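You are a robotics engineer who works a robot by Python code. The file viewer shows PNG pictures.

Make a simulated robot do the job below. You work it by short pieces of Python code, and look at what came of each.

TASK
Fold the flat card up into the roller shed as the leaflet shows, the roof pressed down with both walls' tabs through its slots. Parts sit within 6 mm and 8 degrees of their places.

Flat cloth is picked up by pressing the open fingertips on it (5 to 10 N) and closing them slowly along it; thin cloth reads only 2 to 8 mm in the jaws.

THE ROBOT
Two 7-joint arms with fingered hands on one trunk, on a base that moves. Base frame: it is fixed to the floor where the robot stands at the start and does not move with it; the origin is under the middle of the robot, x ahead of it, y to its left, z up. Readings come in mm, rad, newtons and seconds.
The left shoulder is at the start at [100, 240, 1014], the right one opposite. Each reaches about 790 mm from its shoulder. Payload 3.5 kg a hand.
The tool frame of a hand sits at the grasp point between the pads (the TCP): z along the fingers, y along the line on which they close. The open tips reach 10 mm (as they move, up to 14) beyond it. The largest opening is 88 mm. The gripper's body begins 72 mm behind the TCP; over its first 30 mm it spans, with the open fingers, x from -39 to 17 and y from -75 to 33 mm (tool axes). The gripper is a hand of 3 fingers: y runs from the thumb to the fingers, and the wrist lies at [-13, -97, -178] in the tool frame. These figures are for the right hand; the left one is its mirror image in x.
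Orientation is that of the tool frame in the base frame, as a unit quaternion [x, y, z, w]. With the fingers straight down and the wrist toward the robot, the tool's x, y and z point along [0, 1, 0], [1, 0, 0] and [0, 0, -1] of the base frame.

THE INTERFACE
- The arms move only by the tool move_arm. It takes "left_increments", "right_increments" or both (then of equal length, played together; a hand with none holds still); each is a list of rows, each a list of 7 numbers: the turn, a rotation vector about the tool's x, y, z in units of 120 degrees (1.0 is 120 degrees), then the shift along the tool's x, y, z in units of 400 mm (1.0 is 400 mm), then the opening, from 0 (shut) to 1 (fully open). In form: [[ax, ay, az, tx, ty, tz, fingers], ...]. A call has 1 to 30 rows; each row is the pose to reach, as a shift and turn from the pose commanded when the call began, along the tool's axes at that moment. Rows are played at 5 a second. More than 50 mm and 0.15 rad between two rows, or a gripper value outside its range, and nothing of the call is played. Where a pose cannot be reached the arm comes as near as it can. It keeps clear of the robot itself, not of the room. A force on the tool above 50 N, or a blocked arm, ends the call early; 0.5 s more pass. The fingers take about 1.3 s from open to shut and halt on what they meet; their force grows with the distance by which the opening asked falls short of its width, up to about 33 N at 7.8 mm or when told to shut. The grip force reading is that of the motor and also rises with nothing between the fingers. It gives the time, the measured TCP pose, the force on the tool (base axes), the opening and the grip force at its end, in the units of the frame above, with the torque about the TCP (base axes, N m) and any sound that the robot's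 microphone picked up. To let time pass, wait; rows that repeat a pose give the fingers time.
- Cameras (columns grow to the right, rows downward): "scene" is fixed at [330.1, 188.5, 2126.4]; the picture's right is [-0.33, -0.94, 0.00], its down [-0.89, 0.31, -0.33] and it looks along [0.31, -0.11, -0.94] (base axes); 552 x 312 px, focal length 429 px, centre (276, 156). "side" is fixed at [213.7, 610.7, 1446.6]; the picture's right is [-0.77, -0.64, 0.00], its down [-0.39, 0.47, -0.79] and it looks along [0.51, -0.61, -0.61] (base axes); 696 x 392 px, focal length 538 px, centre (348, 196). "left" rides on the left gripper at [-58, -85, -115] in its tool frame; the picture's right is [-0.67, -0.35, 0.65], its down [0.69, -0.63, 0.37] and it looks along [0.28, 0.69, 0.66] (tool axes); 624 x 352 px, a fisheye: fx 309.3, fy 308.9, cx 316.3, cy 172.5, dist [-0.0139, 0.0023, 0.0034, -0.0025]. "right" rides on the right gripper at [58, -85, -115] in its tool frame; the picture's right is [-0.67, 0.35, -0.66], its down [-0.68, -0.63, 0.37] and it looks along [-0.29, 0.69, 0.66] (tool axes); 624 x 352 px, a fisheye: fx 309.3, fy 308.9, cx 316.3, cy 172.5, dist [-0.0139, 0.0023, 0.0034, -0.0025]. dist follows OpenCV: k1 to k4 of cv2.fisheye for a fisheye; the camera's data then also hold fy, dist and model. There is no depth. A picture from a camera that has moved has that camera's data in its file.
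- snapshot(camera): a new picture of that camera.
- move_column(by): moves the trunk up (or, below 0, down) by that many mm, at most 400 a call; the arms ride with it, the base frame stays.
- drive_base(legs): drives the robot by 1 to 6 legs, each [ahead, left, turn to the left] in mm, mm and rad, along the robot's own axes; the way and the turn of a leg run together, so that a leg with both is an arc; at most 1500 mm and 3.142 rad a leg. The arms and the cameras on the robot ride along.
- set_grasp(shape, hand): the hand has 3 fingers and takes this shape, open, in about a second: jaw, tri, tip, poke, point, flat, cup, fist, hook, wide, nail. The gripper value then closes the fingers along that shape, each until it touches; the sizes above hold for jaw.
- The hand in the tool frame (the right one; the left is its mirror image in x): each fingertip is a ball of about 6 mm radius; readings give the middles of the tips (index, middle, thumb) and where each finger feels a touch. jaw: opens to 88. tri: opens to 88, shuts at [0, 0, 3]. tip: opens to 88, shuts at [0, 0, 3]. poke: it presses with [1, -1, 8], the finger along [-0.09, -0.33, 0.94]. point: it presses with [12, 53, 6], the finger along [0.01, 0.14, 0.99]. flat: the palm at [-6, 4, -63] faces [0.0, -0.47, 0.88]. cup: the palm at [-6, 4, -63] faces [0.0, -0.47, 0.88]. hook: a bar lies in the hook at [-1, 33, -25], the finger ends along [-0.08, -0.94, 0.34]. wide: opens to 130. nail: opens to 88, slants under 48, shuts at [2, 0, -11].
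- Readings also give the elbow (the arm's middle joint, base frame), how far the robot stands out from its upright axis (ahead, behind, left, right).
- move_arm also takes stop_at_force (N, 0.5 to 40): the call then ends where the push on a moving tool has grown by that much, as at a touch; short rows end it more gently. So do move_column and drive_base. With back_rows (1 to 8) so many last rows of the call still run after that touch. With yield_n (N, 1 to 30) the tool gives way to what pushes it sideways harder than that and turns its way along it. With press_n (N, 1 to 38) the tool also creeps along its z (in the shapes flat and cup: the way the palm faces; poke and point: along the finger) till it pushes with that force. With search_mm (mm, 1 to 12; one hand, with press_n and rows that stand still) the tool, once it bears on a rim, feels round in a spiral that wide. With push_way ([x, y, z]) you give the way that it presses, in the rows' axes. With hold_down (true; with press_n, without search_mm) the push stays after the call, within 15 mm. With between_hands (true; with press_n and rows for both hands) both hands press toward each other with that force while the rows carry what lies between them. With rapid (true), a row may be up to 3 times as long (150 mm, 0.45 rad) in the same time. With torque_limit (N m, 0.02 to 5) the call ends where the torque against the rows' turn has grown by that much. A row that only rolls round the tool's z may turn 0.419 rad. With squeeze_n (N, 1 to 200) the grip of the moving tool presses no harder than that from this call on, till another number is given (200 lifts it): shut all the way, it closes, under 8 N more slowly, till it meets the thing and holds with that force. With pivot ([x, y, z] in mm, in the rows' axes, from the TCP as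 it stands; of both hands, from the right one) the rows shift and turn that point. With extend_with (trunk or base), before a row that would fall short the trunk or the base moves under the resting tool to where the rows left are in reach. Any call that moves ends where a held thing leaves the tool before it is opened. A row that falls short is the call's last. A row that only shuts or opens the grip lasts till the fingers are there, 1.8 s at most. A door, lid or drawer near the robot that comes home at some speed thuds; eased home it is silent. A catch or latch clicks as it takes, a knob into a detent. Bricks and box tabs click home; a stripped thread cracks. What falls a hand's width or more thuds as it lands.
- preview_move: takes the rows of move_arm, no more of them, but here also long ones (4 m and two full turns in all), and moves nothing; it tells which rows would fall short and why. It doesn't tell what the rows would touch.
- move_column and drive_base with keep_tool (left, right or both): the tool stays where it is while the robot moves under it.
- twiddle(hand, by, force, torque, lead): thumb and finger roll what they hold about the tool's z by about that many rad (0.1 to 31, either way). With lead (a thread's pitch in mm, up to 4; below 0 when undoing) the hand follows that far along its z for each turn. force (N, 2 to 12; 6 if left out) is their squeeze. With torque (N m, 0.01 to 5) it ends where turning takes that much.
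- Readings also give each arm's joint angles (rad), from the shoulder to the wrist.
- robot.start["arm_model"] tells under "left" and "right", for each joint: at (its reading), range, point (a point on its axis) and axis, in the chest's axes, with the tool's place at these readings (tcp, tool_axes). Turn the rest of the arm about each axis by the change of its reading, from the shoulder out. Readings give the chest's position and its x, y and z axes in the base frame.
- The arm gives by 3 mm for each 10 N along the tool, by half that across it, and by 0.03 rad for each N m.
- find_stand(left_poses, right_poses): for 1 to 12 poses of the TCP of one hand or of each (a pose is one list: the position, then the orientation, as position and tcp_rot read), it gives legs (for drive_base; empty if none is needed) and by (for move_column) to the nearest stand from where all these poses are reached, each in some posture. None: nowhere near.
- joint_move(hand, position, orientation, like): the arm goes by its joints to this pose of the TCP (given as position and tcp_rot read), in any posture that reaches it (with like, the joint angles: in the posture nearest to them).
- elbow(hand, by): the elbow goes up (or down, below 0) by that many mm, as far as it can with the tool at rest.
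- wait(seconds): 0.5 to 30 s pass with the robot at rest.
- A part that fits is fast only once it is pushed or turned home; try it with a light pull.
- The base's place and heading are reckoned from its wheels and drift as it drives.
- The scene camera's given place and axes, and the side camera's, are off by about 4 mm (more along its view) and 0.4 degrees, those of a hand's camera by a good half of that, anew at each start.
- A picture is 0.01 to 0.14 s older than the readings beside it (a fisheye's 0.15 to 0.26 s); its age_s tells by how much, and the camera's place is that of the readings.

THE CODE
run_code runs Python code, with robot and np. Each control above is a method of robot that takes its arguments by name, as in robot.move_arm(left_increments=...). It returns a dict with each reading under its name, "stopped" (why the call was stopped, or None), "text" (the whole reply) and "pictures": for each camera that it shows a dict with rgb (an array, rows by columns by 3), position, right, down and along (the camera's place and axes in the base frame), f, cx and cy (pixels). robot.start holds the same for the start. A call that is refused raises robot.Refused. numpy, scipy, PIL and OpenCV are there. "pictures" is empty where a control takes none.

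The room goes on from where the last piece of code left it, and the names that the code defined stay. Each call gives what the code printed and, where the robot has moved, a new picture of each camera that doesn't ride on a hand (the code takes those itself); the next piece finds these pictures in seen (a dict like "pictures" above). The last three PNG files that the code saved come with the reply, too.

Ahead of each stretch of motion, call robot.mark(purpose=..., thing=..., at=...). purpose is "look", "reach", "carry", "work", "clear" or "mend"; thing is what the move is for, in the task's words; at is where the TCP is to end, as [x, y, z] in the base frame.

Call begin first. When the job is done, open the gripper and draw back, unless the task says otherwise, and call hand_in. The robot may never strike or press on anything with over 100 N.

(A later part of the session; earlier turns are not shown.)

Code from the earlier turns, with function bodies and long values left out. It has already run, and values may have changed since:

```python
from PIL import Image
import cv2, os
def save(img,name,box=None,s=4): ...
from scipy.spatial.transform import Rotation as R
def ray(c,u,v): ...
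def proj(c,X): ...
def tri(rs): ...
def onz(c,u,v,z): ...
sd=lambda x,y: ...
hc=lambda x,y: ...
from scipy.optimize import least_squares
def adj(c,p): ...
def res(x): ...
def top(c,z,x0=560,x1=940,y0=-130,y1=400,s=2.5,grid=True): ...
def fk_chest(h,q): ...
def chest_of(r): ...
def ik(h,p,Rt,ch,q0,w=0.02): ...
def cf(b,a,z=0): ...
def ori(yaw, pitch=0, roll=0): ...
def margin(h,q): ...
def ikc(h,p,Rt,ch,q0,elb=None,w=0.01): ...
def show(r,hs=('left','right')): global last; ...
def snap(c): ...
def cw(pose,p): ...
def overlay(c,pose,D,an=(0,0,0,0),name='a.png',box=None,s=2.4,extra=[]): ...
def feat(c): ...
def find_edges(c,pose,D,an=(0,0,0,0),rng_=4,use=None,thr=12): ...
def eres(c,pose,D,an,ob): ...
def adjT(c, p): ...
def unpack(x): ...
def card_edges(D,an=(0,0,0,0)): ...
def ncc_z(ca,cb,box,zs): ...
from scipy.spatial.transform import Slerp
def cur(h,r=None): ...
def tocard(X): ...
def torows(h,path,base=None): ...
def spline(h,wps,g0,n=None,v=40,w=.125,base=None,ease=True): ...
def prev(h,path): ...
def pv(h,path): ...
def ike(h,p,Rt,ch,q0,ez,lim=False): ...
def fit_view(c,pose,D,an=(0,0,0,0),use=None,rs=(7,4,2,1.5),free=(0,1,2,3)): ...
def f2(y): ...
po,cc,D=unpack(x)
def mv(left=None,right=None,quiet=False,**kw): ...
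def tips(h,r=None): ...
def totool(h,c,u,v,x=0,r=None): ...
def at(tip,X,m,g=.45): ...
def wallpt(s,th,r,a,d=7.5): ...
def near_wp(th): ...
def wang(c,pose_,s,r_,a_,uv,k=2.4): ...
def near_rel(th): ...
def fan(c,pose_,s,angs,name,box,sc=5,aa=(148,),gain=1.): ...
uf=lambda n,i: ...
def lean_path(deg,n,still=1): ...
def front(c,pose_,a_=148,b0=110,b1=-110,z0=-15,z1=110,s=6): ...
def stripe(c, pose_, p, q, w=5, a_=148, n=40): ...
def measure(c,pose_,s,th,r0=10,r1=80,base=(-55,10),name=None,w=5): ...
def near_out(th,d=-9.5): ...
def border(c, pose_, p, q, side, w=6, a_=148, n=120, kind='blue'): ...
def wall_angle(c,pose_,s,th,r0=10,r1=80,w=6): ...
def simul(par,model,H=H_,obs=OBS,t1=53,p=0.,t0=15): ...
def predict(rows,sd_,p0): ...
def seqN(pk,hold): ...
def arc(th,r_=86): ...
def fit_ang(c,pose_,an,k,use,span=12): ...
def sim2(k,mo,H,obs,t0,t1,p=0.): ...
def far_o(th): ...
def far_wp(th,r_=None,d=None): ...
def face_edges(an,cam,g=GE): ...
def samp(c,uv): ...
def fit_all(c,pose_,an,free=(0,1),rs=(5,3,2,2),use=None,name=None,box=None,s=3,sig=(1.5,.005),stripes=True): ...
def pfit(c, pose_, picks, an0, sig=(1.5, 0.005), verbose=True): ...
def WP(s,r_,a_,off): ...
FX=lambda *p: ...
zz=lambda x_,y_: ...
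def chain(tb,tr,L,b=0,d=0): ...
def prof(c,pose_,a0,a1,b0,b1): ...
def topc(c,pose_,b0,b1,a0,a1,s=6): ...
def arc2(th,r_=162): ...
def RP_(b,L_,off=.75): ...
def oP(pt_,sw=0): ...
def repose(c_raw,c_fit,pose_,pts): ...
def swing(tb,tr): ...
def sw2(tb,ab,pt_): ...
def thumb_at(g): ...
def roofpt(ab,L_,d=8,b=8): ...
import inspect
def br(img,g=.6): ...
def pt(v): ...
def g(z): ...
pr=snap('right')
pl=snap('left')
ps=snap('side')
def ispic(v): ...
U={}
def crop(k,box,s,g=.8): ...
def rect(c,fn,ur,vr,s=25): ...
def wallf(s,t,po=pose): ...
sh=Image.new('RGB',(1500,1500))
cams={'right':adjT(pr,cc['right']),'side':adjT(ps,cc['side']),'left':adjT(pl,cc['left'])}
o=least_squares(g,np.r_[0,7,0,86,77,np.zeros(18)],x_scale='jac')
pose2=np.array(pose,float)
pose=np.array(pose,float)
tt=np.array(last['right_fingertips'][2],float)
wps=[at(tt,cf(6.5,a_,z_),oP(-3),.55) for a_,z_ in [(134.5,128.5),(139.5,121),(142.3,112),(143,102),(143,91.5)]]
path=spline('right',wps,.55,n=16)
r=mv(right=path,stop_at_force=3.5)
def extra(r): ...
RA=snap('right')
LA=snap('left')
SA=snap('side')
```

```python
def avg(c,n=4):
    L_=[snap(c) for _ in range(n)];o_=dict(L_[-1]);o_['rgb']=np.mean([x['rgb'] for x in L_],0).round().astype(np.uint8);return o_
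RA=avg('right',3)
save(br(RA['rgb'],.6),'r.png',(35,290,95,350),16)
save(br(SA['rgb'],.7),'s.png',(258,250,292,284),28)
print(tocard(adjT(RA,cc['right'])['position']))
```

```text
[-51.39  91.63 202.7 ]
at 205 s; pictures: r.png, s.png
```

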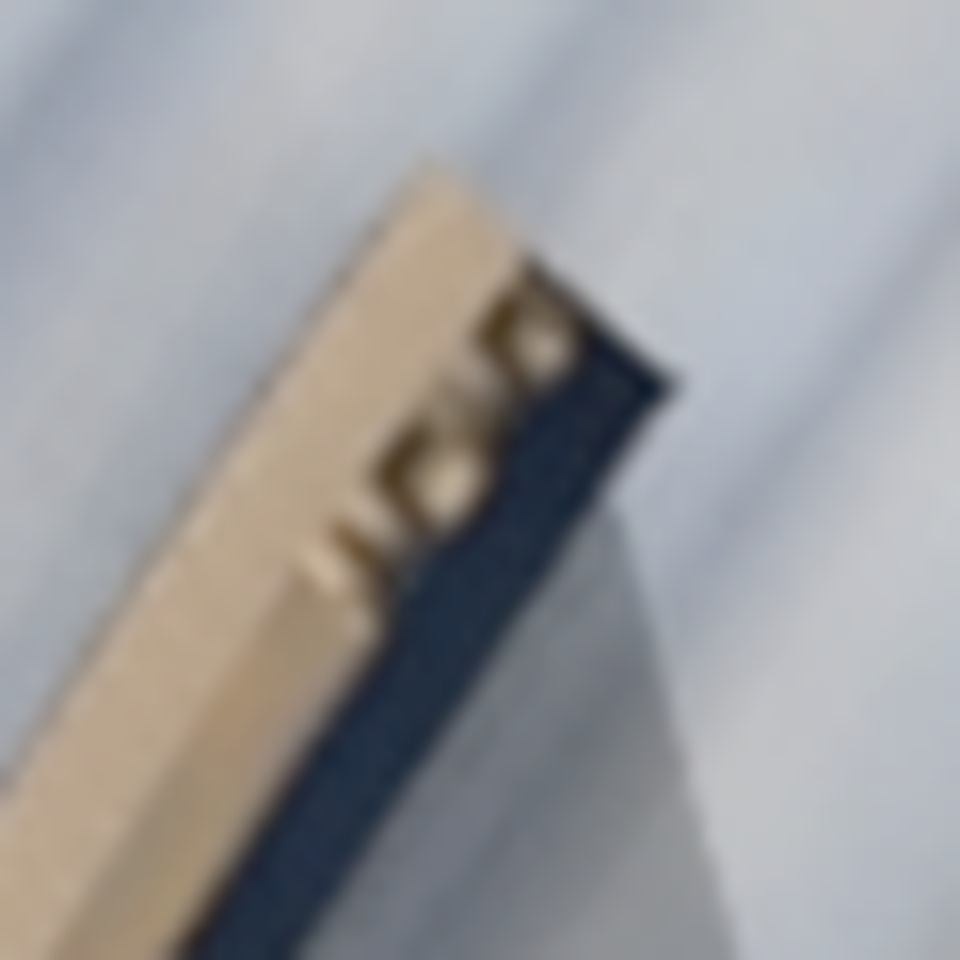

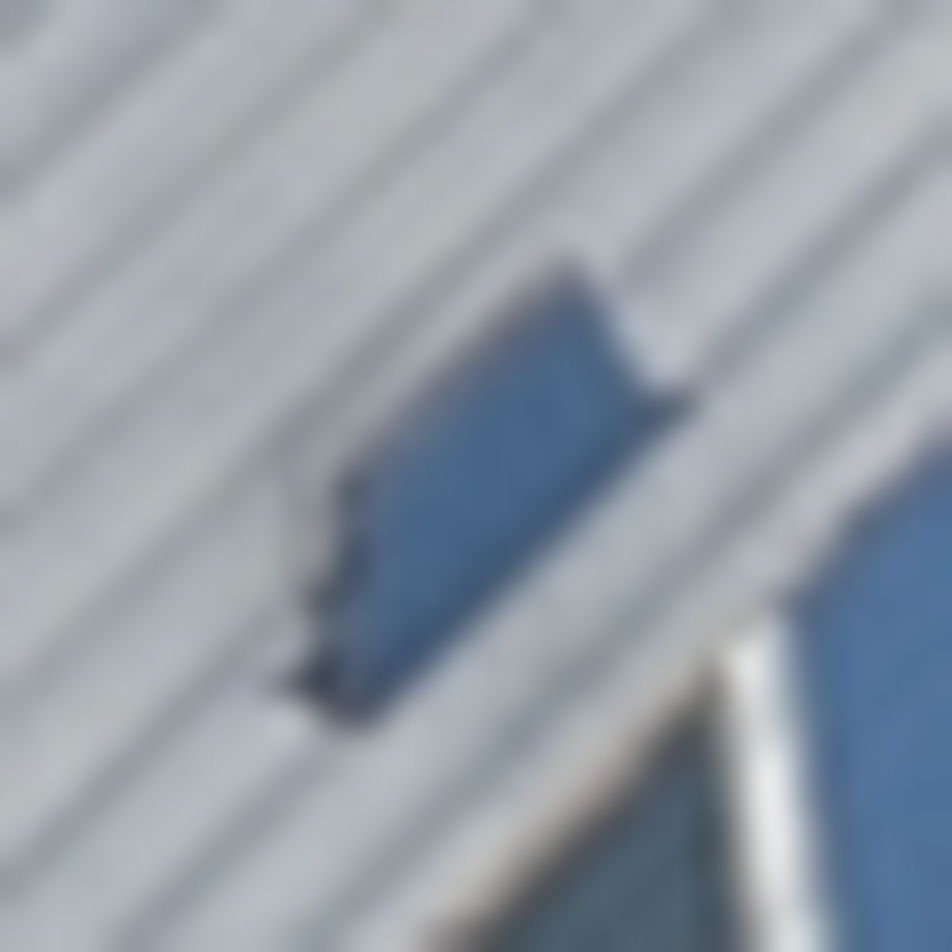

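```python
p,m=cur('right')
ah=cf(0,1)-cf(0,0)
path=[(p-ah*d_,m,.55) for d_ in (.5,1.2,2,2.8,3.5,4,4)]
robot.mark(purpose='work',thing='roof',at=[float(x) for x in path[-1][0]])
r=mv(right=path,press_n=2.5,push_way=list(map(float,m.T@[0,0,-1.])))
print(extra(r), r.get('right_touch'), r.get('right_mean force'))
print(tips('right'))
RB=avg('right',2); LB=snap('left'); SB=snap('side')
save(br(RB['rgb'],.6),'r.png',(35,285,95,345),16)
save(br(SB['rgb'],.8),'s.png',(160,205,320,345),7)
save(RB['rgb'],'l.png',None,2)
```

```text
t 206.1 stopped None
  left [685.  433.5 798.8] F [ 0.3  0.3 -0.6] T [0.02 0.02 0.04] w 0.1 32.8 q [ 0.35  1.15 -0.    1.81  2.63 -1.43 -0.84] elb [391. 669. 885.]
  right [732.9 341.3 843.6] F [0.  1.9 4. ] T [-0.07 -0.04  0.03] w 47.9 0.1 q [ 1.66  0.15 -0.88  1.16  1.89 -1.58 -0.02] elb [633.   2. 966.]
[] [None, None, [-2.9, -27.8, -2.8]] None
[[  7.8  199.37  91.74]
 [ 14.29 168.76 122.87]
 [  7.24 138.74  94.53]]
at 206 s; pictures: scene, side, r.png, s.png, l.png
```

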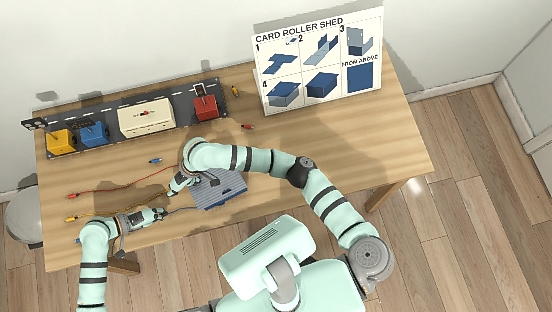

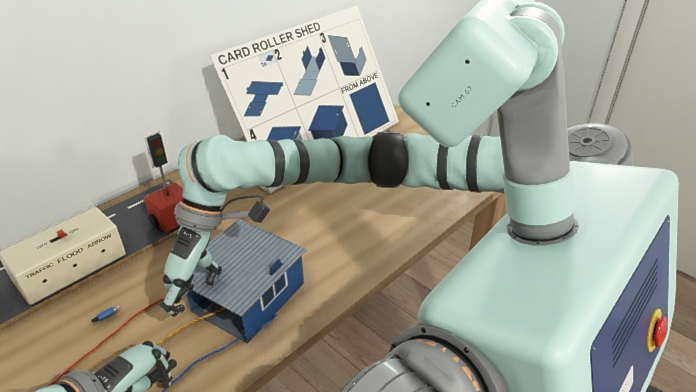

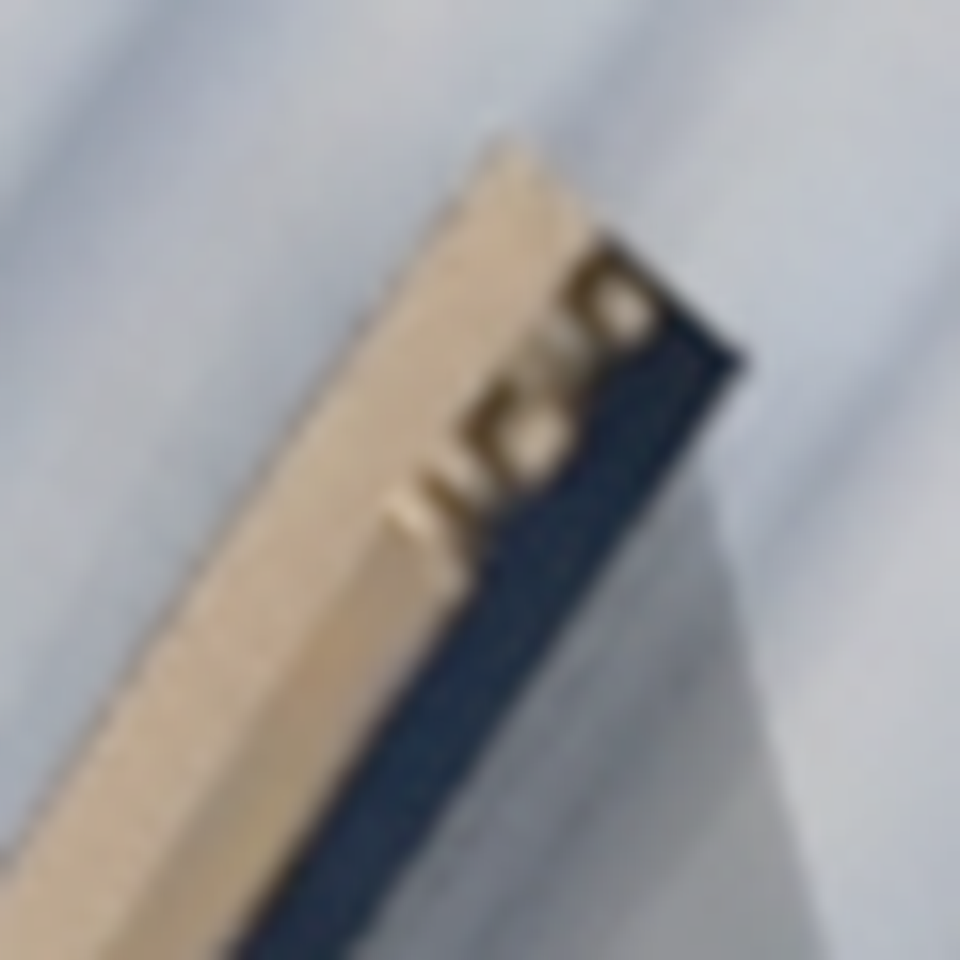

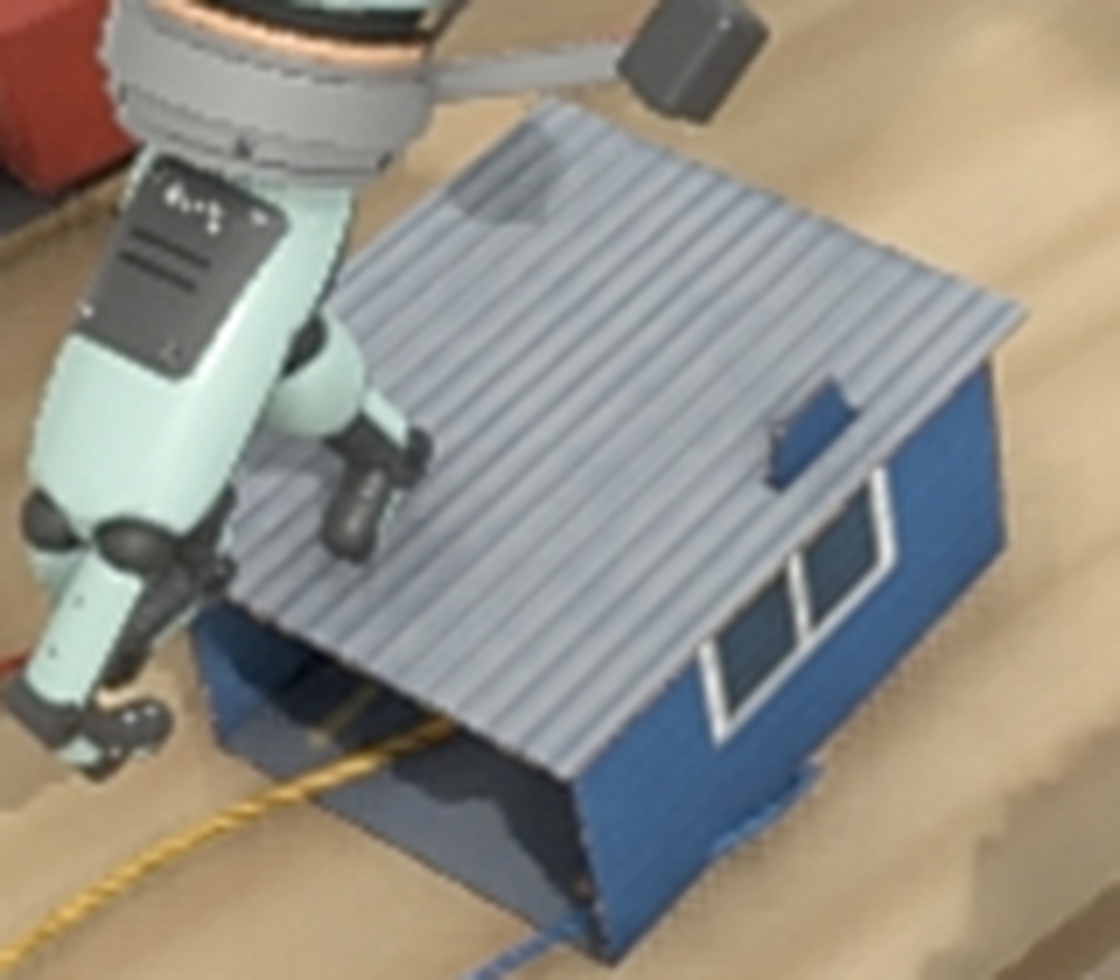

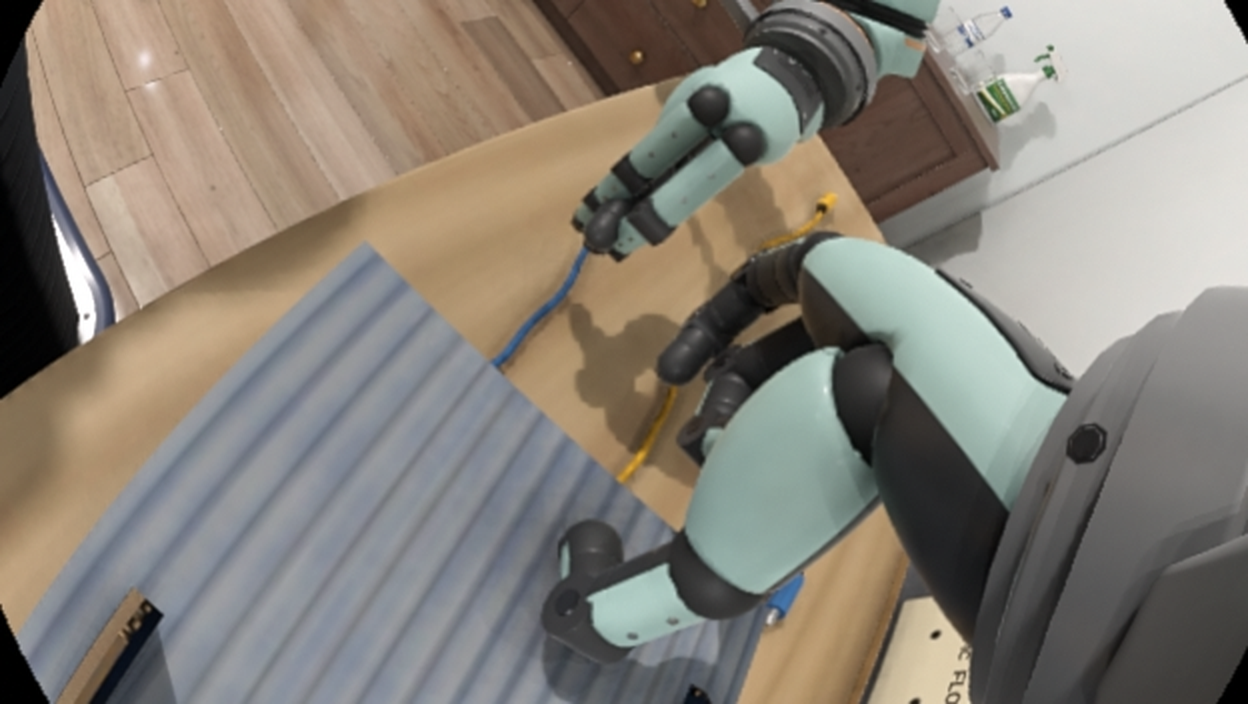

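```python
p,m=cur('right')
robot.mark(purpose='work',thing='roof',at=[float(p[0]),float(p[1]),float(p[2]-2)])
r=mv(right=[(p,m,.55)]*9,press_n=18,push_way=list(map(float,m.T@[0,0,-1.])))
print(extra(r), r.get('right_touch'), r.get('right_mean force'))
print(tips('right'))
RC=avg('right',2); LC=snap('left'); SC=snap('side')
save(br(RC['rgb'],.6),'r.png',(35,285,95,345),16)
save(br(SC['rgb'],.8),'s.png',(160,205,320,345),7)
save(br(LC['rgb']),'l.png',(250,50,350,150),10)
```

```text
t 208.1 stopped None
  left [684.7 432.7 799.7] F [-0.5  0.2  0.2] T [0. 0. 0.] w 0.1 32.8 q [ 0.35  1.15 -0.01  1.8   2.63 -1.43 -0.84] elb [391. 669. 885.]
  right [731.9 341.2 843.1] F [ 0.7 -1.4 19.7] T [-0.51 -0.14  0.  ] w 48.8 0.1 q [ 1.67  0.14 -0.88  1.15  1.89 -1.58 -0.03] elb [631.   6. 960.]
[] [None, None, [-2.7, -27.1, -4.4]] [0.34, -0.59, 16.04]
[[  6.83 199.51  90.93]
 [ 13.15 169.2  122.4 ]
 [  6.13 138.91  94.34]]
at 208 s; pictures: scene, side, r.png, s.png, l.png
```

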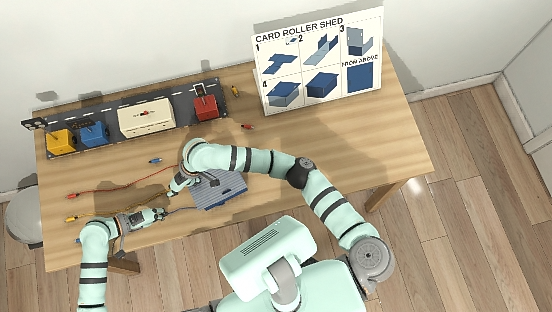

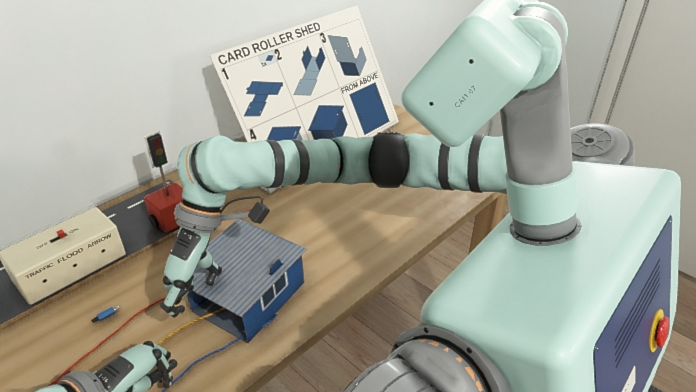

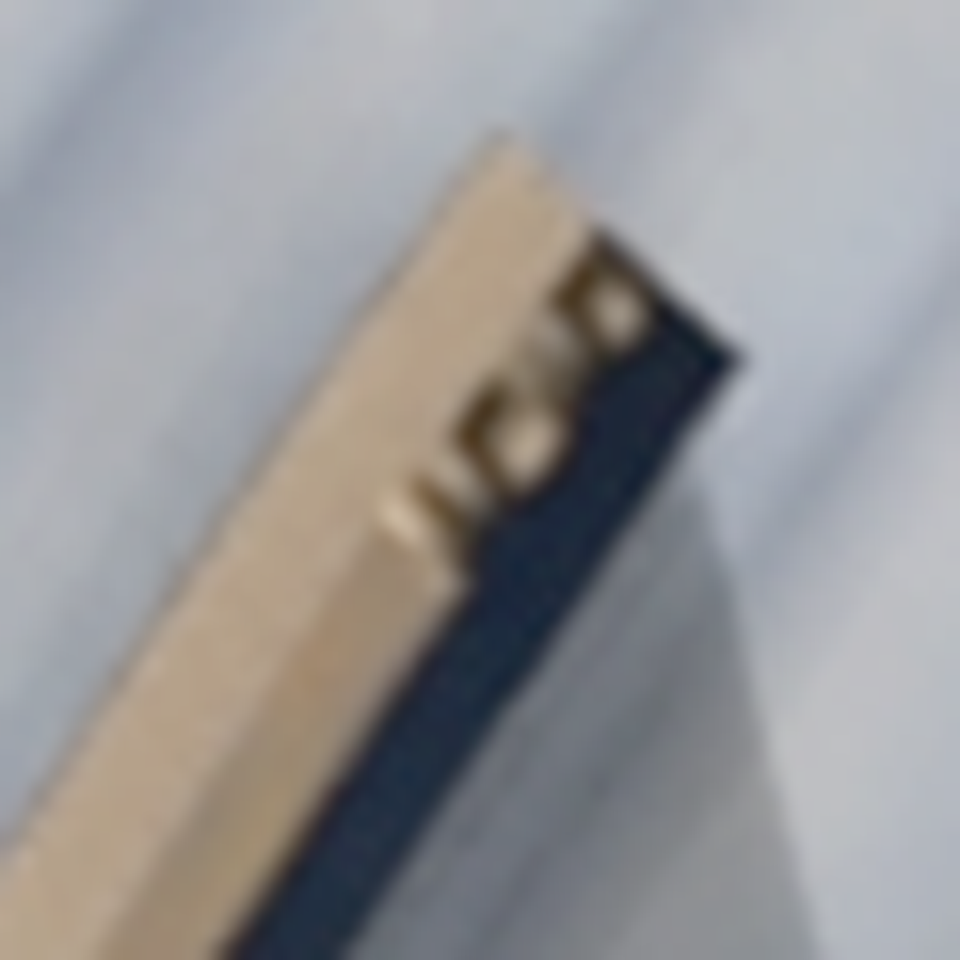

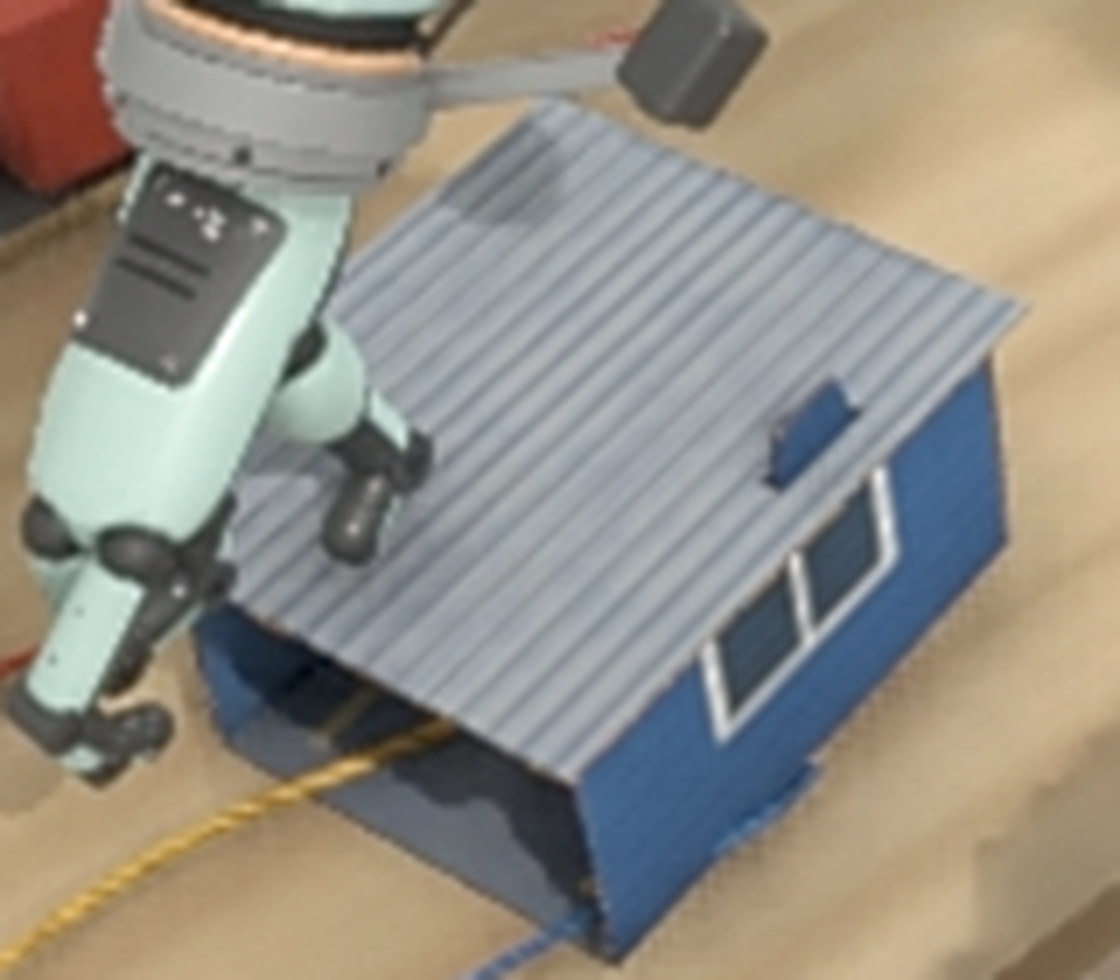

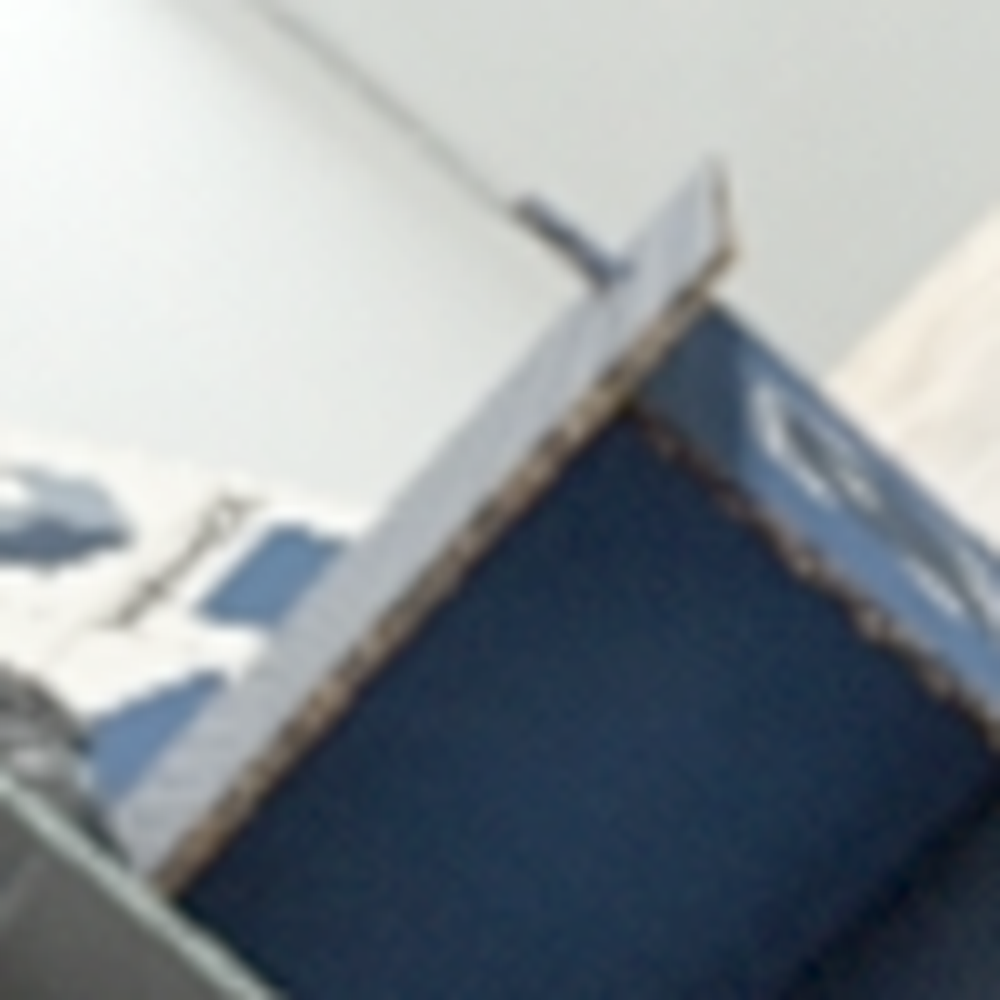

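```python
bh=cf(1,0)-cf(0,0); ah=cf(0,1)-cf(0,0); zh=np.array([0,0,1.])
def oL(phi):
    f=np.radians(phi);z=-np.cos(f)*ah-np.sin(f)*zh;y=bh;return np.stack([np.cross(y,z),y,z],1)
m0=cur('left')[1];m1=oL(28)
mid=lambda u:Slerp([0,1],R.from_matrix([m0,m1]))(u).as_matrix()
pathL=spline('left',[(cf(-22,235,42),mid(.55),.1),(cf(-17,190,32),m1,.12),(cf(-15,142,23),m1,.12)],0,v=22)
print(len(pathL))
pts={'tip':[9,10,3],'bodyTop':[-17,33,-102],'bodyTop2':[-17,33,-72],'bodyLow':[39,-75,-72],'wrist':[13,-97,-178],'cam':[-58,-85,-115],'knuckle':[0,45,-65]}
for p_,m_,g_ in pathL[::2]+[pathL[-1]]:
    print({k:tocard(p_+m_@np.array(v)).round().tolist() for k,v in pts.items()})
print(prev('left',pathL))
save(br(RC['rgb'],.6),'r.png',(325,322,375,352),20)
```

```text
18
{'tip': [-18.0, 256.0, 41.0], 'bodyTop': [-40.0, 288.0, 144.0], 'bodyTop2': [-41.0, 273.0, 119.0], 'bodyLow': [9.0, 368.0, 62.0], 'wrist': [-16.0, 439.0, 143.0], 'cam': [-87.0, 395.0, 98.0], 'knuckle': [-24.0, 259.0, 118.0]}
{'tip': [-15.0, 251.0, 42.0], 'bodyTop': [-26.0, 287.0, 146.0], 'bodyTop2': [-28.0, 270.0, 121.0], 'bodyLow': [-3.0, 367.0, 52.0], 'wrist': [-27.0, 440.0, 133.0], 'cam': [-96.0, 382.0, 103.0], 'knuckle': [-9.0, 260.0, 118.0]}
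{'tip': [-12.0, 245.0, 41.0], 'bodyTop': [-13.0, 286.0, 144.0], 'bodyTop2': [-16.0, 267.0, 121.0], 'bodyLow': [-18.0, 362.0, 44.0], 'wrist': [-40.0, 436.0, 124.0], 'cam': [-103.0, 366.0, 108.0], 'knuckle': [4.0, 260.0, 115.0]}
{'tip': [-10.0, 237.0, 40.0], 'bodyTop': [-2.0, 286.0, 139.0], 'bodyTop2': [-6.0, 265.0, 118.0], 'bodyLow': [-34.0, 352.0, 38.0], 'wrist': [-55.0, 428.0, 116.0], 'cam': [-108.0, 348.0, 114.0], 'knuckle': [14.0, 260.0, 109.0]}
{'tip': [-9.0, 229.0, 38.0], 'bodyTop': [7.0, 285.0, 132.0], 'bodyTop2': [3.0, 263.0, 112.0], 'bodyLow': [-51.0, 338.0, 34.0], 'wrist': [-71.0, 416.0, 111.0], 'cam': [-110.0, 329.0, 122.0], 'knuckle': [22.0, 260.0, 101.0]}
{'tip': [-8.0, 220.0, 34.0], 'bodyTop': [13.0, 285.0, 121.0], 'bodyTop2': [10.0, 260.0, 104.0], 'bodyLow': [-67.0, 321.0, 31.0], 'wrist': [-87.0, 400.0, 107.0], 'cam': [-110.0, 309.0, 128.0], 'knuckle': [27.0, 260.0, 90.0]}
{'tip': [-7.0, 207.0, 28.0], 'bodyTop': [16.0, 281.0, 108.0], 'bodyTop2': [14.0, 255.0, 92.0], 'bodyLow': [-81.0, 298.0, 30.0], 'wrist': [-103.0, 378.0, 105.0], 'cam': [-107.0, 287.0, 133.0], 'knuckle': [29.0, 256.0, 76.0]}
{'tip': [-7.0, 188.0, 22.0], 'bodyTop': [16.0, 268.0, 94.0], 'bodyTop2': [16.0, 242.0, 80.0], 'bodyLow': [-92.0, 268.0, 31.0], 'wrist': [-114.0, 349.0, 103.0], 'cam': [-102.0, 261.0, 136.0], 'knuckle': [28.0, 244.0, 62.0]}
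{'tip': [-5.0, 152.0, 15.0], 'bodyTop': [18.0, 232.0, 87.0], 'bodyTop2': [18.0, 206.0, 73.0], 'bodyLow': [-90.0, 232.0, 24.0], 'wrist': [-112.0, 314.0, 97.0], 'cam': [-100.0, 225.0, 130.0], 'knuckle': [30.0, 208.0, 55.0]}
{'tip': [-5.0, 144.0, 14.0], 'bodyTop': [18.0, 224.0, 86.0], 'bodyTop2': [18.0, 198.0, 72.0], 'bodyLow': [-90.0, 224.0, 22.0], 'wrist': [-112.0, 305.0, 95.0], 'cam': [-100.0, 216.0, 128.0], 'knuckle': [30.0, 199.0, 54.0]}
every row is in reach
left fingertips at the last pose, as now bent (base frame): [[705.0, 311.0, 788.0], [707.0, 318.0, 778.0], [730.0, 322.0, 785.0]]
at 208 s; pictures: scene, side, r.png
```

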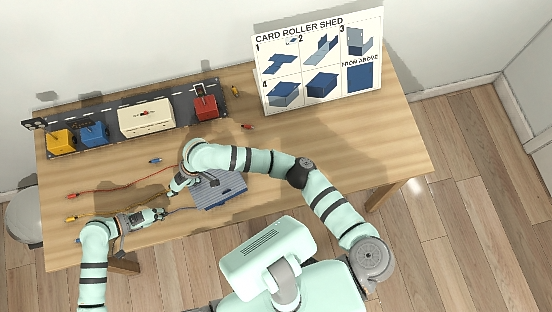

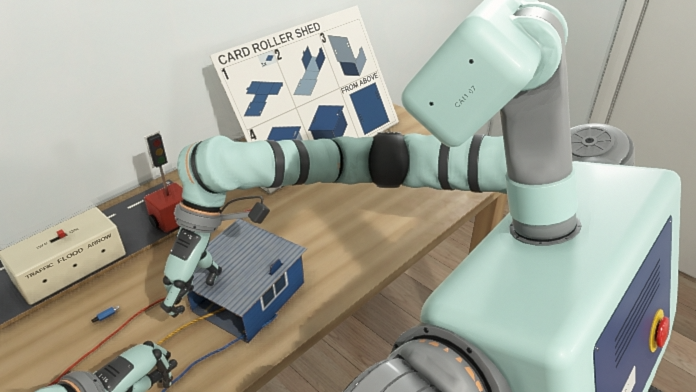

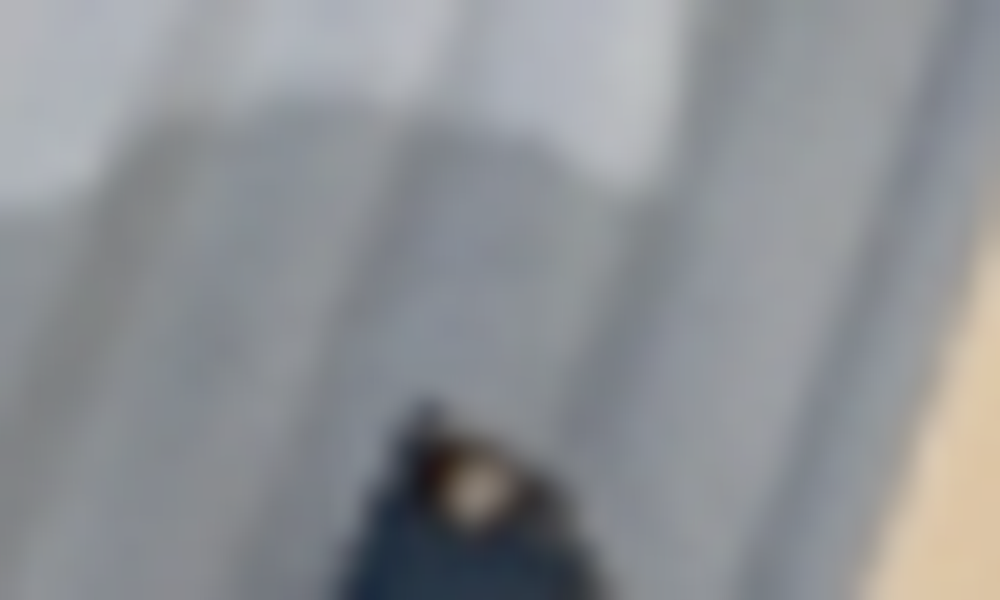

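```python
m1=oL(26)
pathL=spline('left',[(cf(-22,238,40),mid(.55),.1),(cf(-19,195,29),m1,.12),(cf(-17,138,21),m1,.12)],0,v=22)
robot.mark(purpose='reach',thing='roller shed floor',at=[float(x) for x in cf(-17,136,15)])
r=mv(left=pathL)
print(extra(r), r.get('right_touch'), r.get('left_touch'))
print(tips('left'),tips('right'))
RD=snap('right'); LD=snap('left'); SD=snap('side')
save(RD['rgb'],'r.png',None,2)
save(br(LD['rgb'],.8),'l.png',None,2)
save(br(SD['rgb'],.8),'s.png',(130,205,320,385),6)
```

```text
t 212.8 stopped None
  left [713.6 307.3 781.2] F [-0.5  1.1 -0.5] T [ 0.02  0.02 -0.04] w 2.9 0.0 q [ 0.84  1.44 -1.11  2.24  2.51  0.41 -0.2 ] elb [451. 676. 974.]
  right [731.2 341.4 842.5] F [ 1.2 -1.  16.4] T [-0.41 -0.1   0.03] w 48.4 0.1 q [ 1.67  0.14 -0.88  1.15  1.89 -1.58 -0.03] elb [630.   5. 964.]
[] [None, None, [-3.2, -27.9, -4.3]] None
[[-20.37 138.74  24.69]
 [-23.35 146.03  14.44]
 [ -3.05 145.06  22.77]] [[  6.16 199.81  90.33]
 [ 12.48 169.5  121.8 ]
 [  5.47 139.2   93.74]]
at 214 s; pictures: scene, side, r.png, l.png, s.png
```

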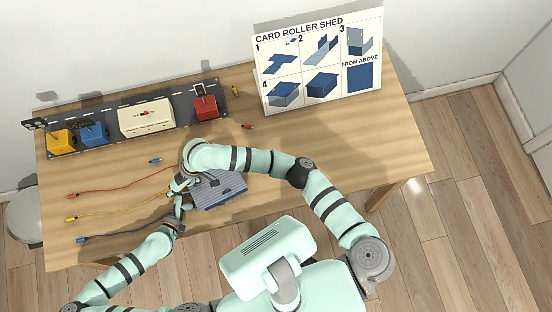

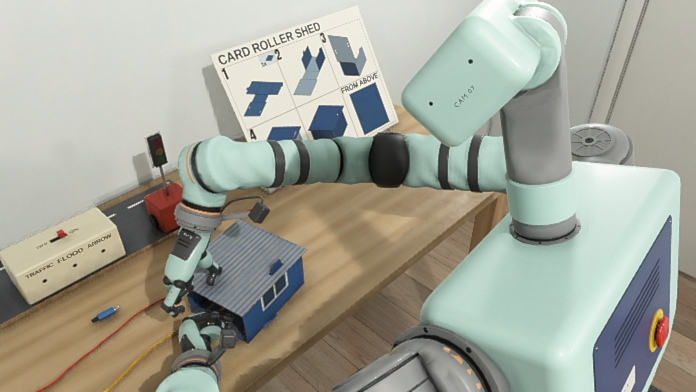

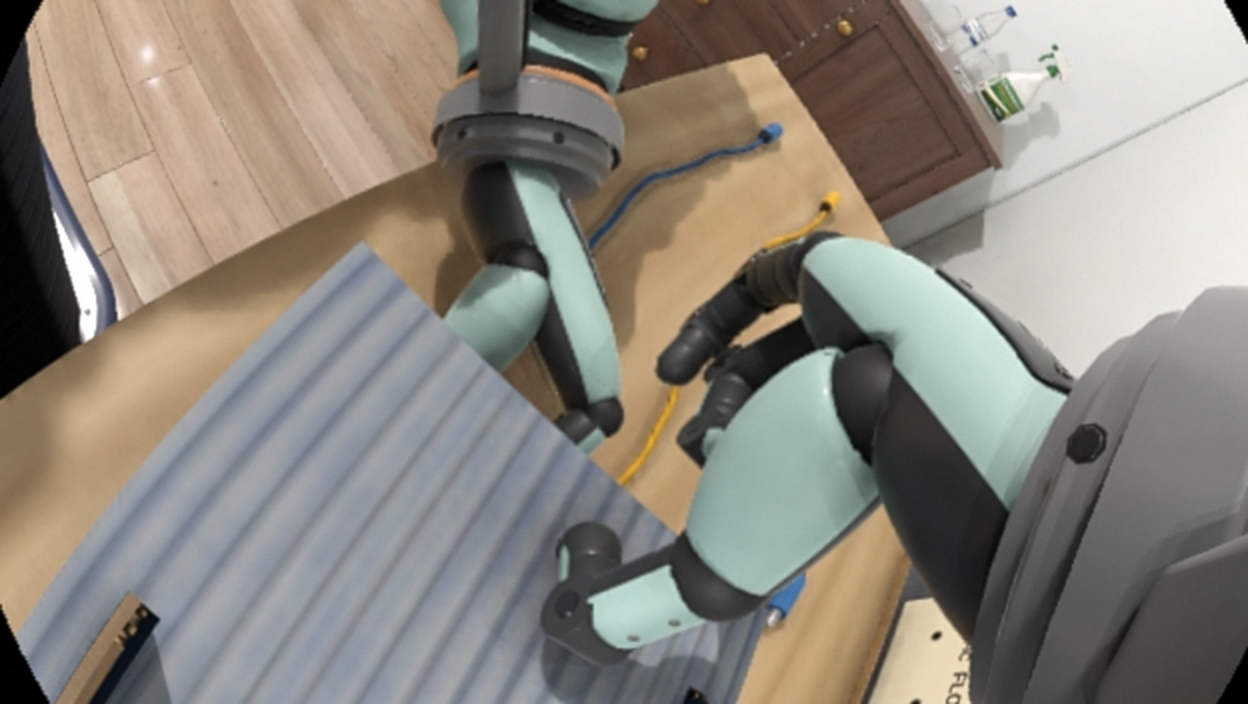

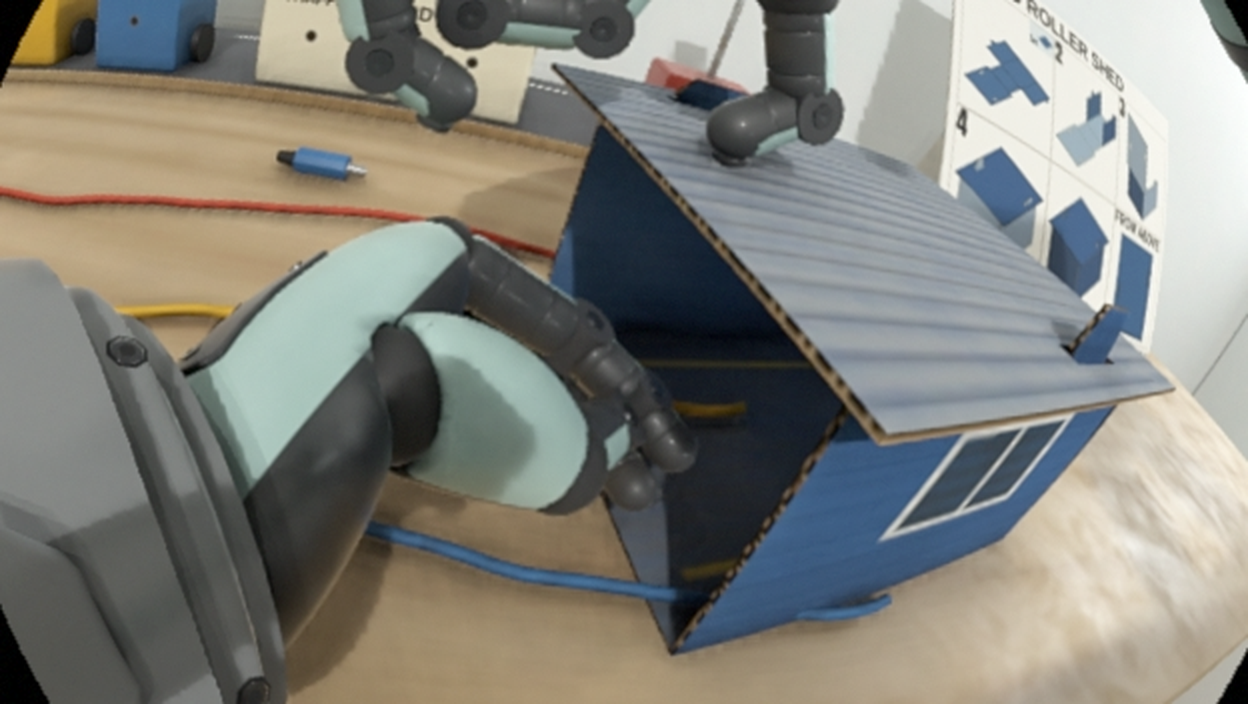

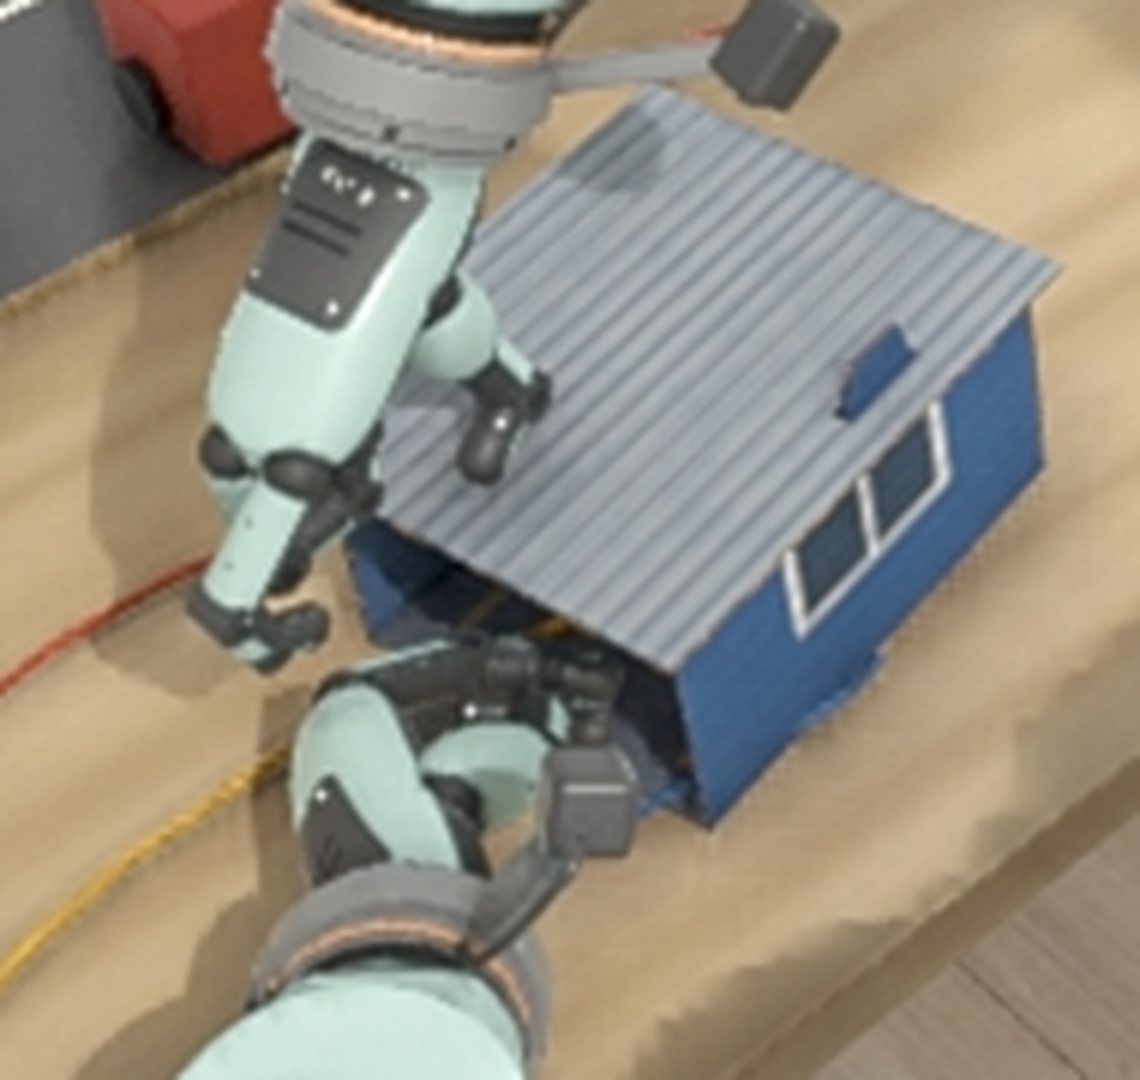

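```python
LD=avg('left',3)
save(br(LD['rgb'],.7),'l.png',(515,140,595,200),14)
save(br(LD['rgb'],.7),'s.png',(270,20,400,90),10)
save(br(LD['rgb'],.7),'r.png',(390,170,480,240),12)
```

```text
at 217 s; pictures: l.png, s.png, r.png
```

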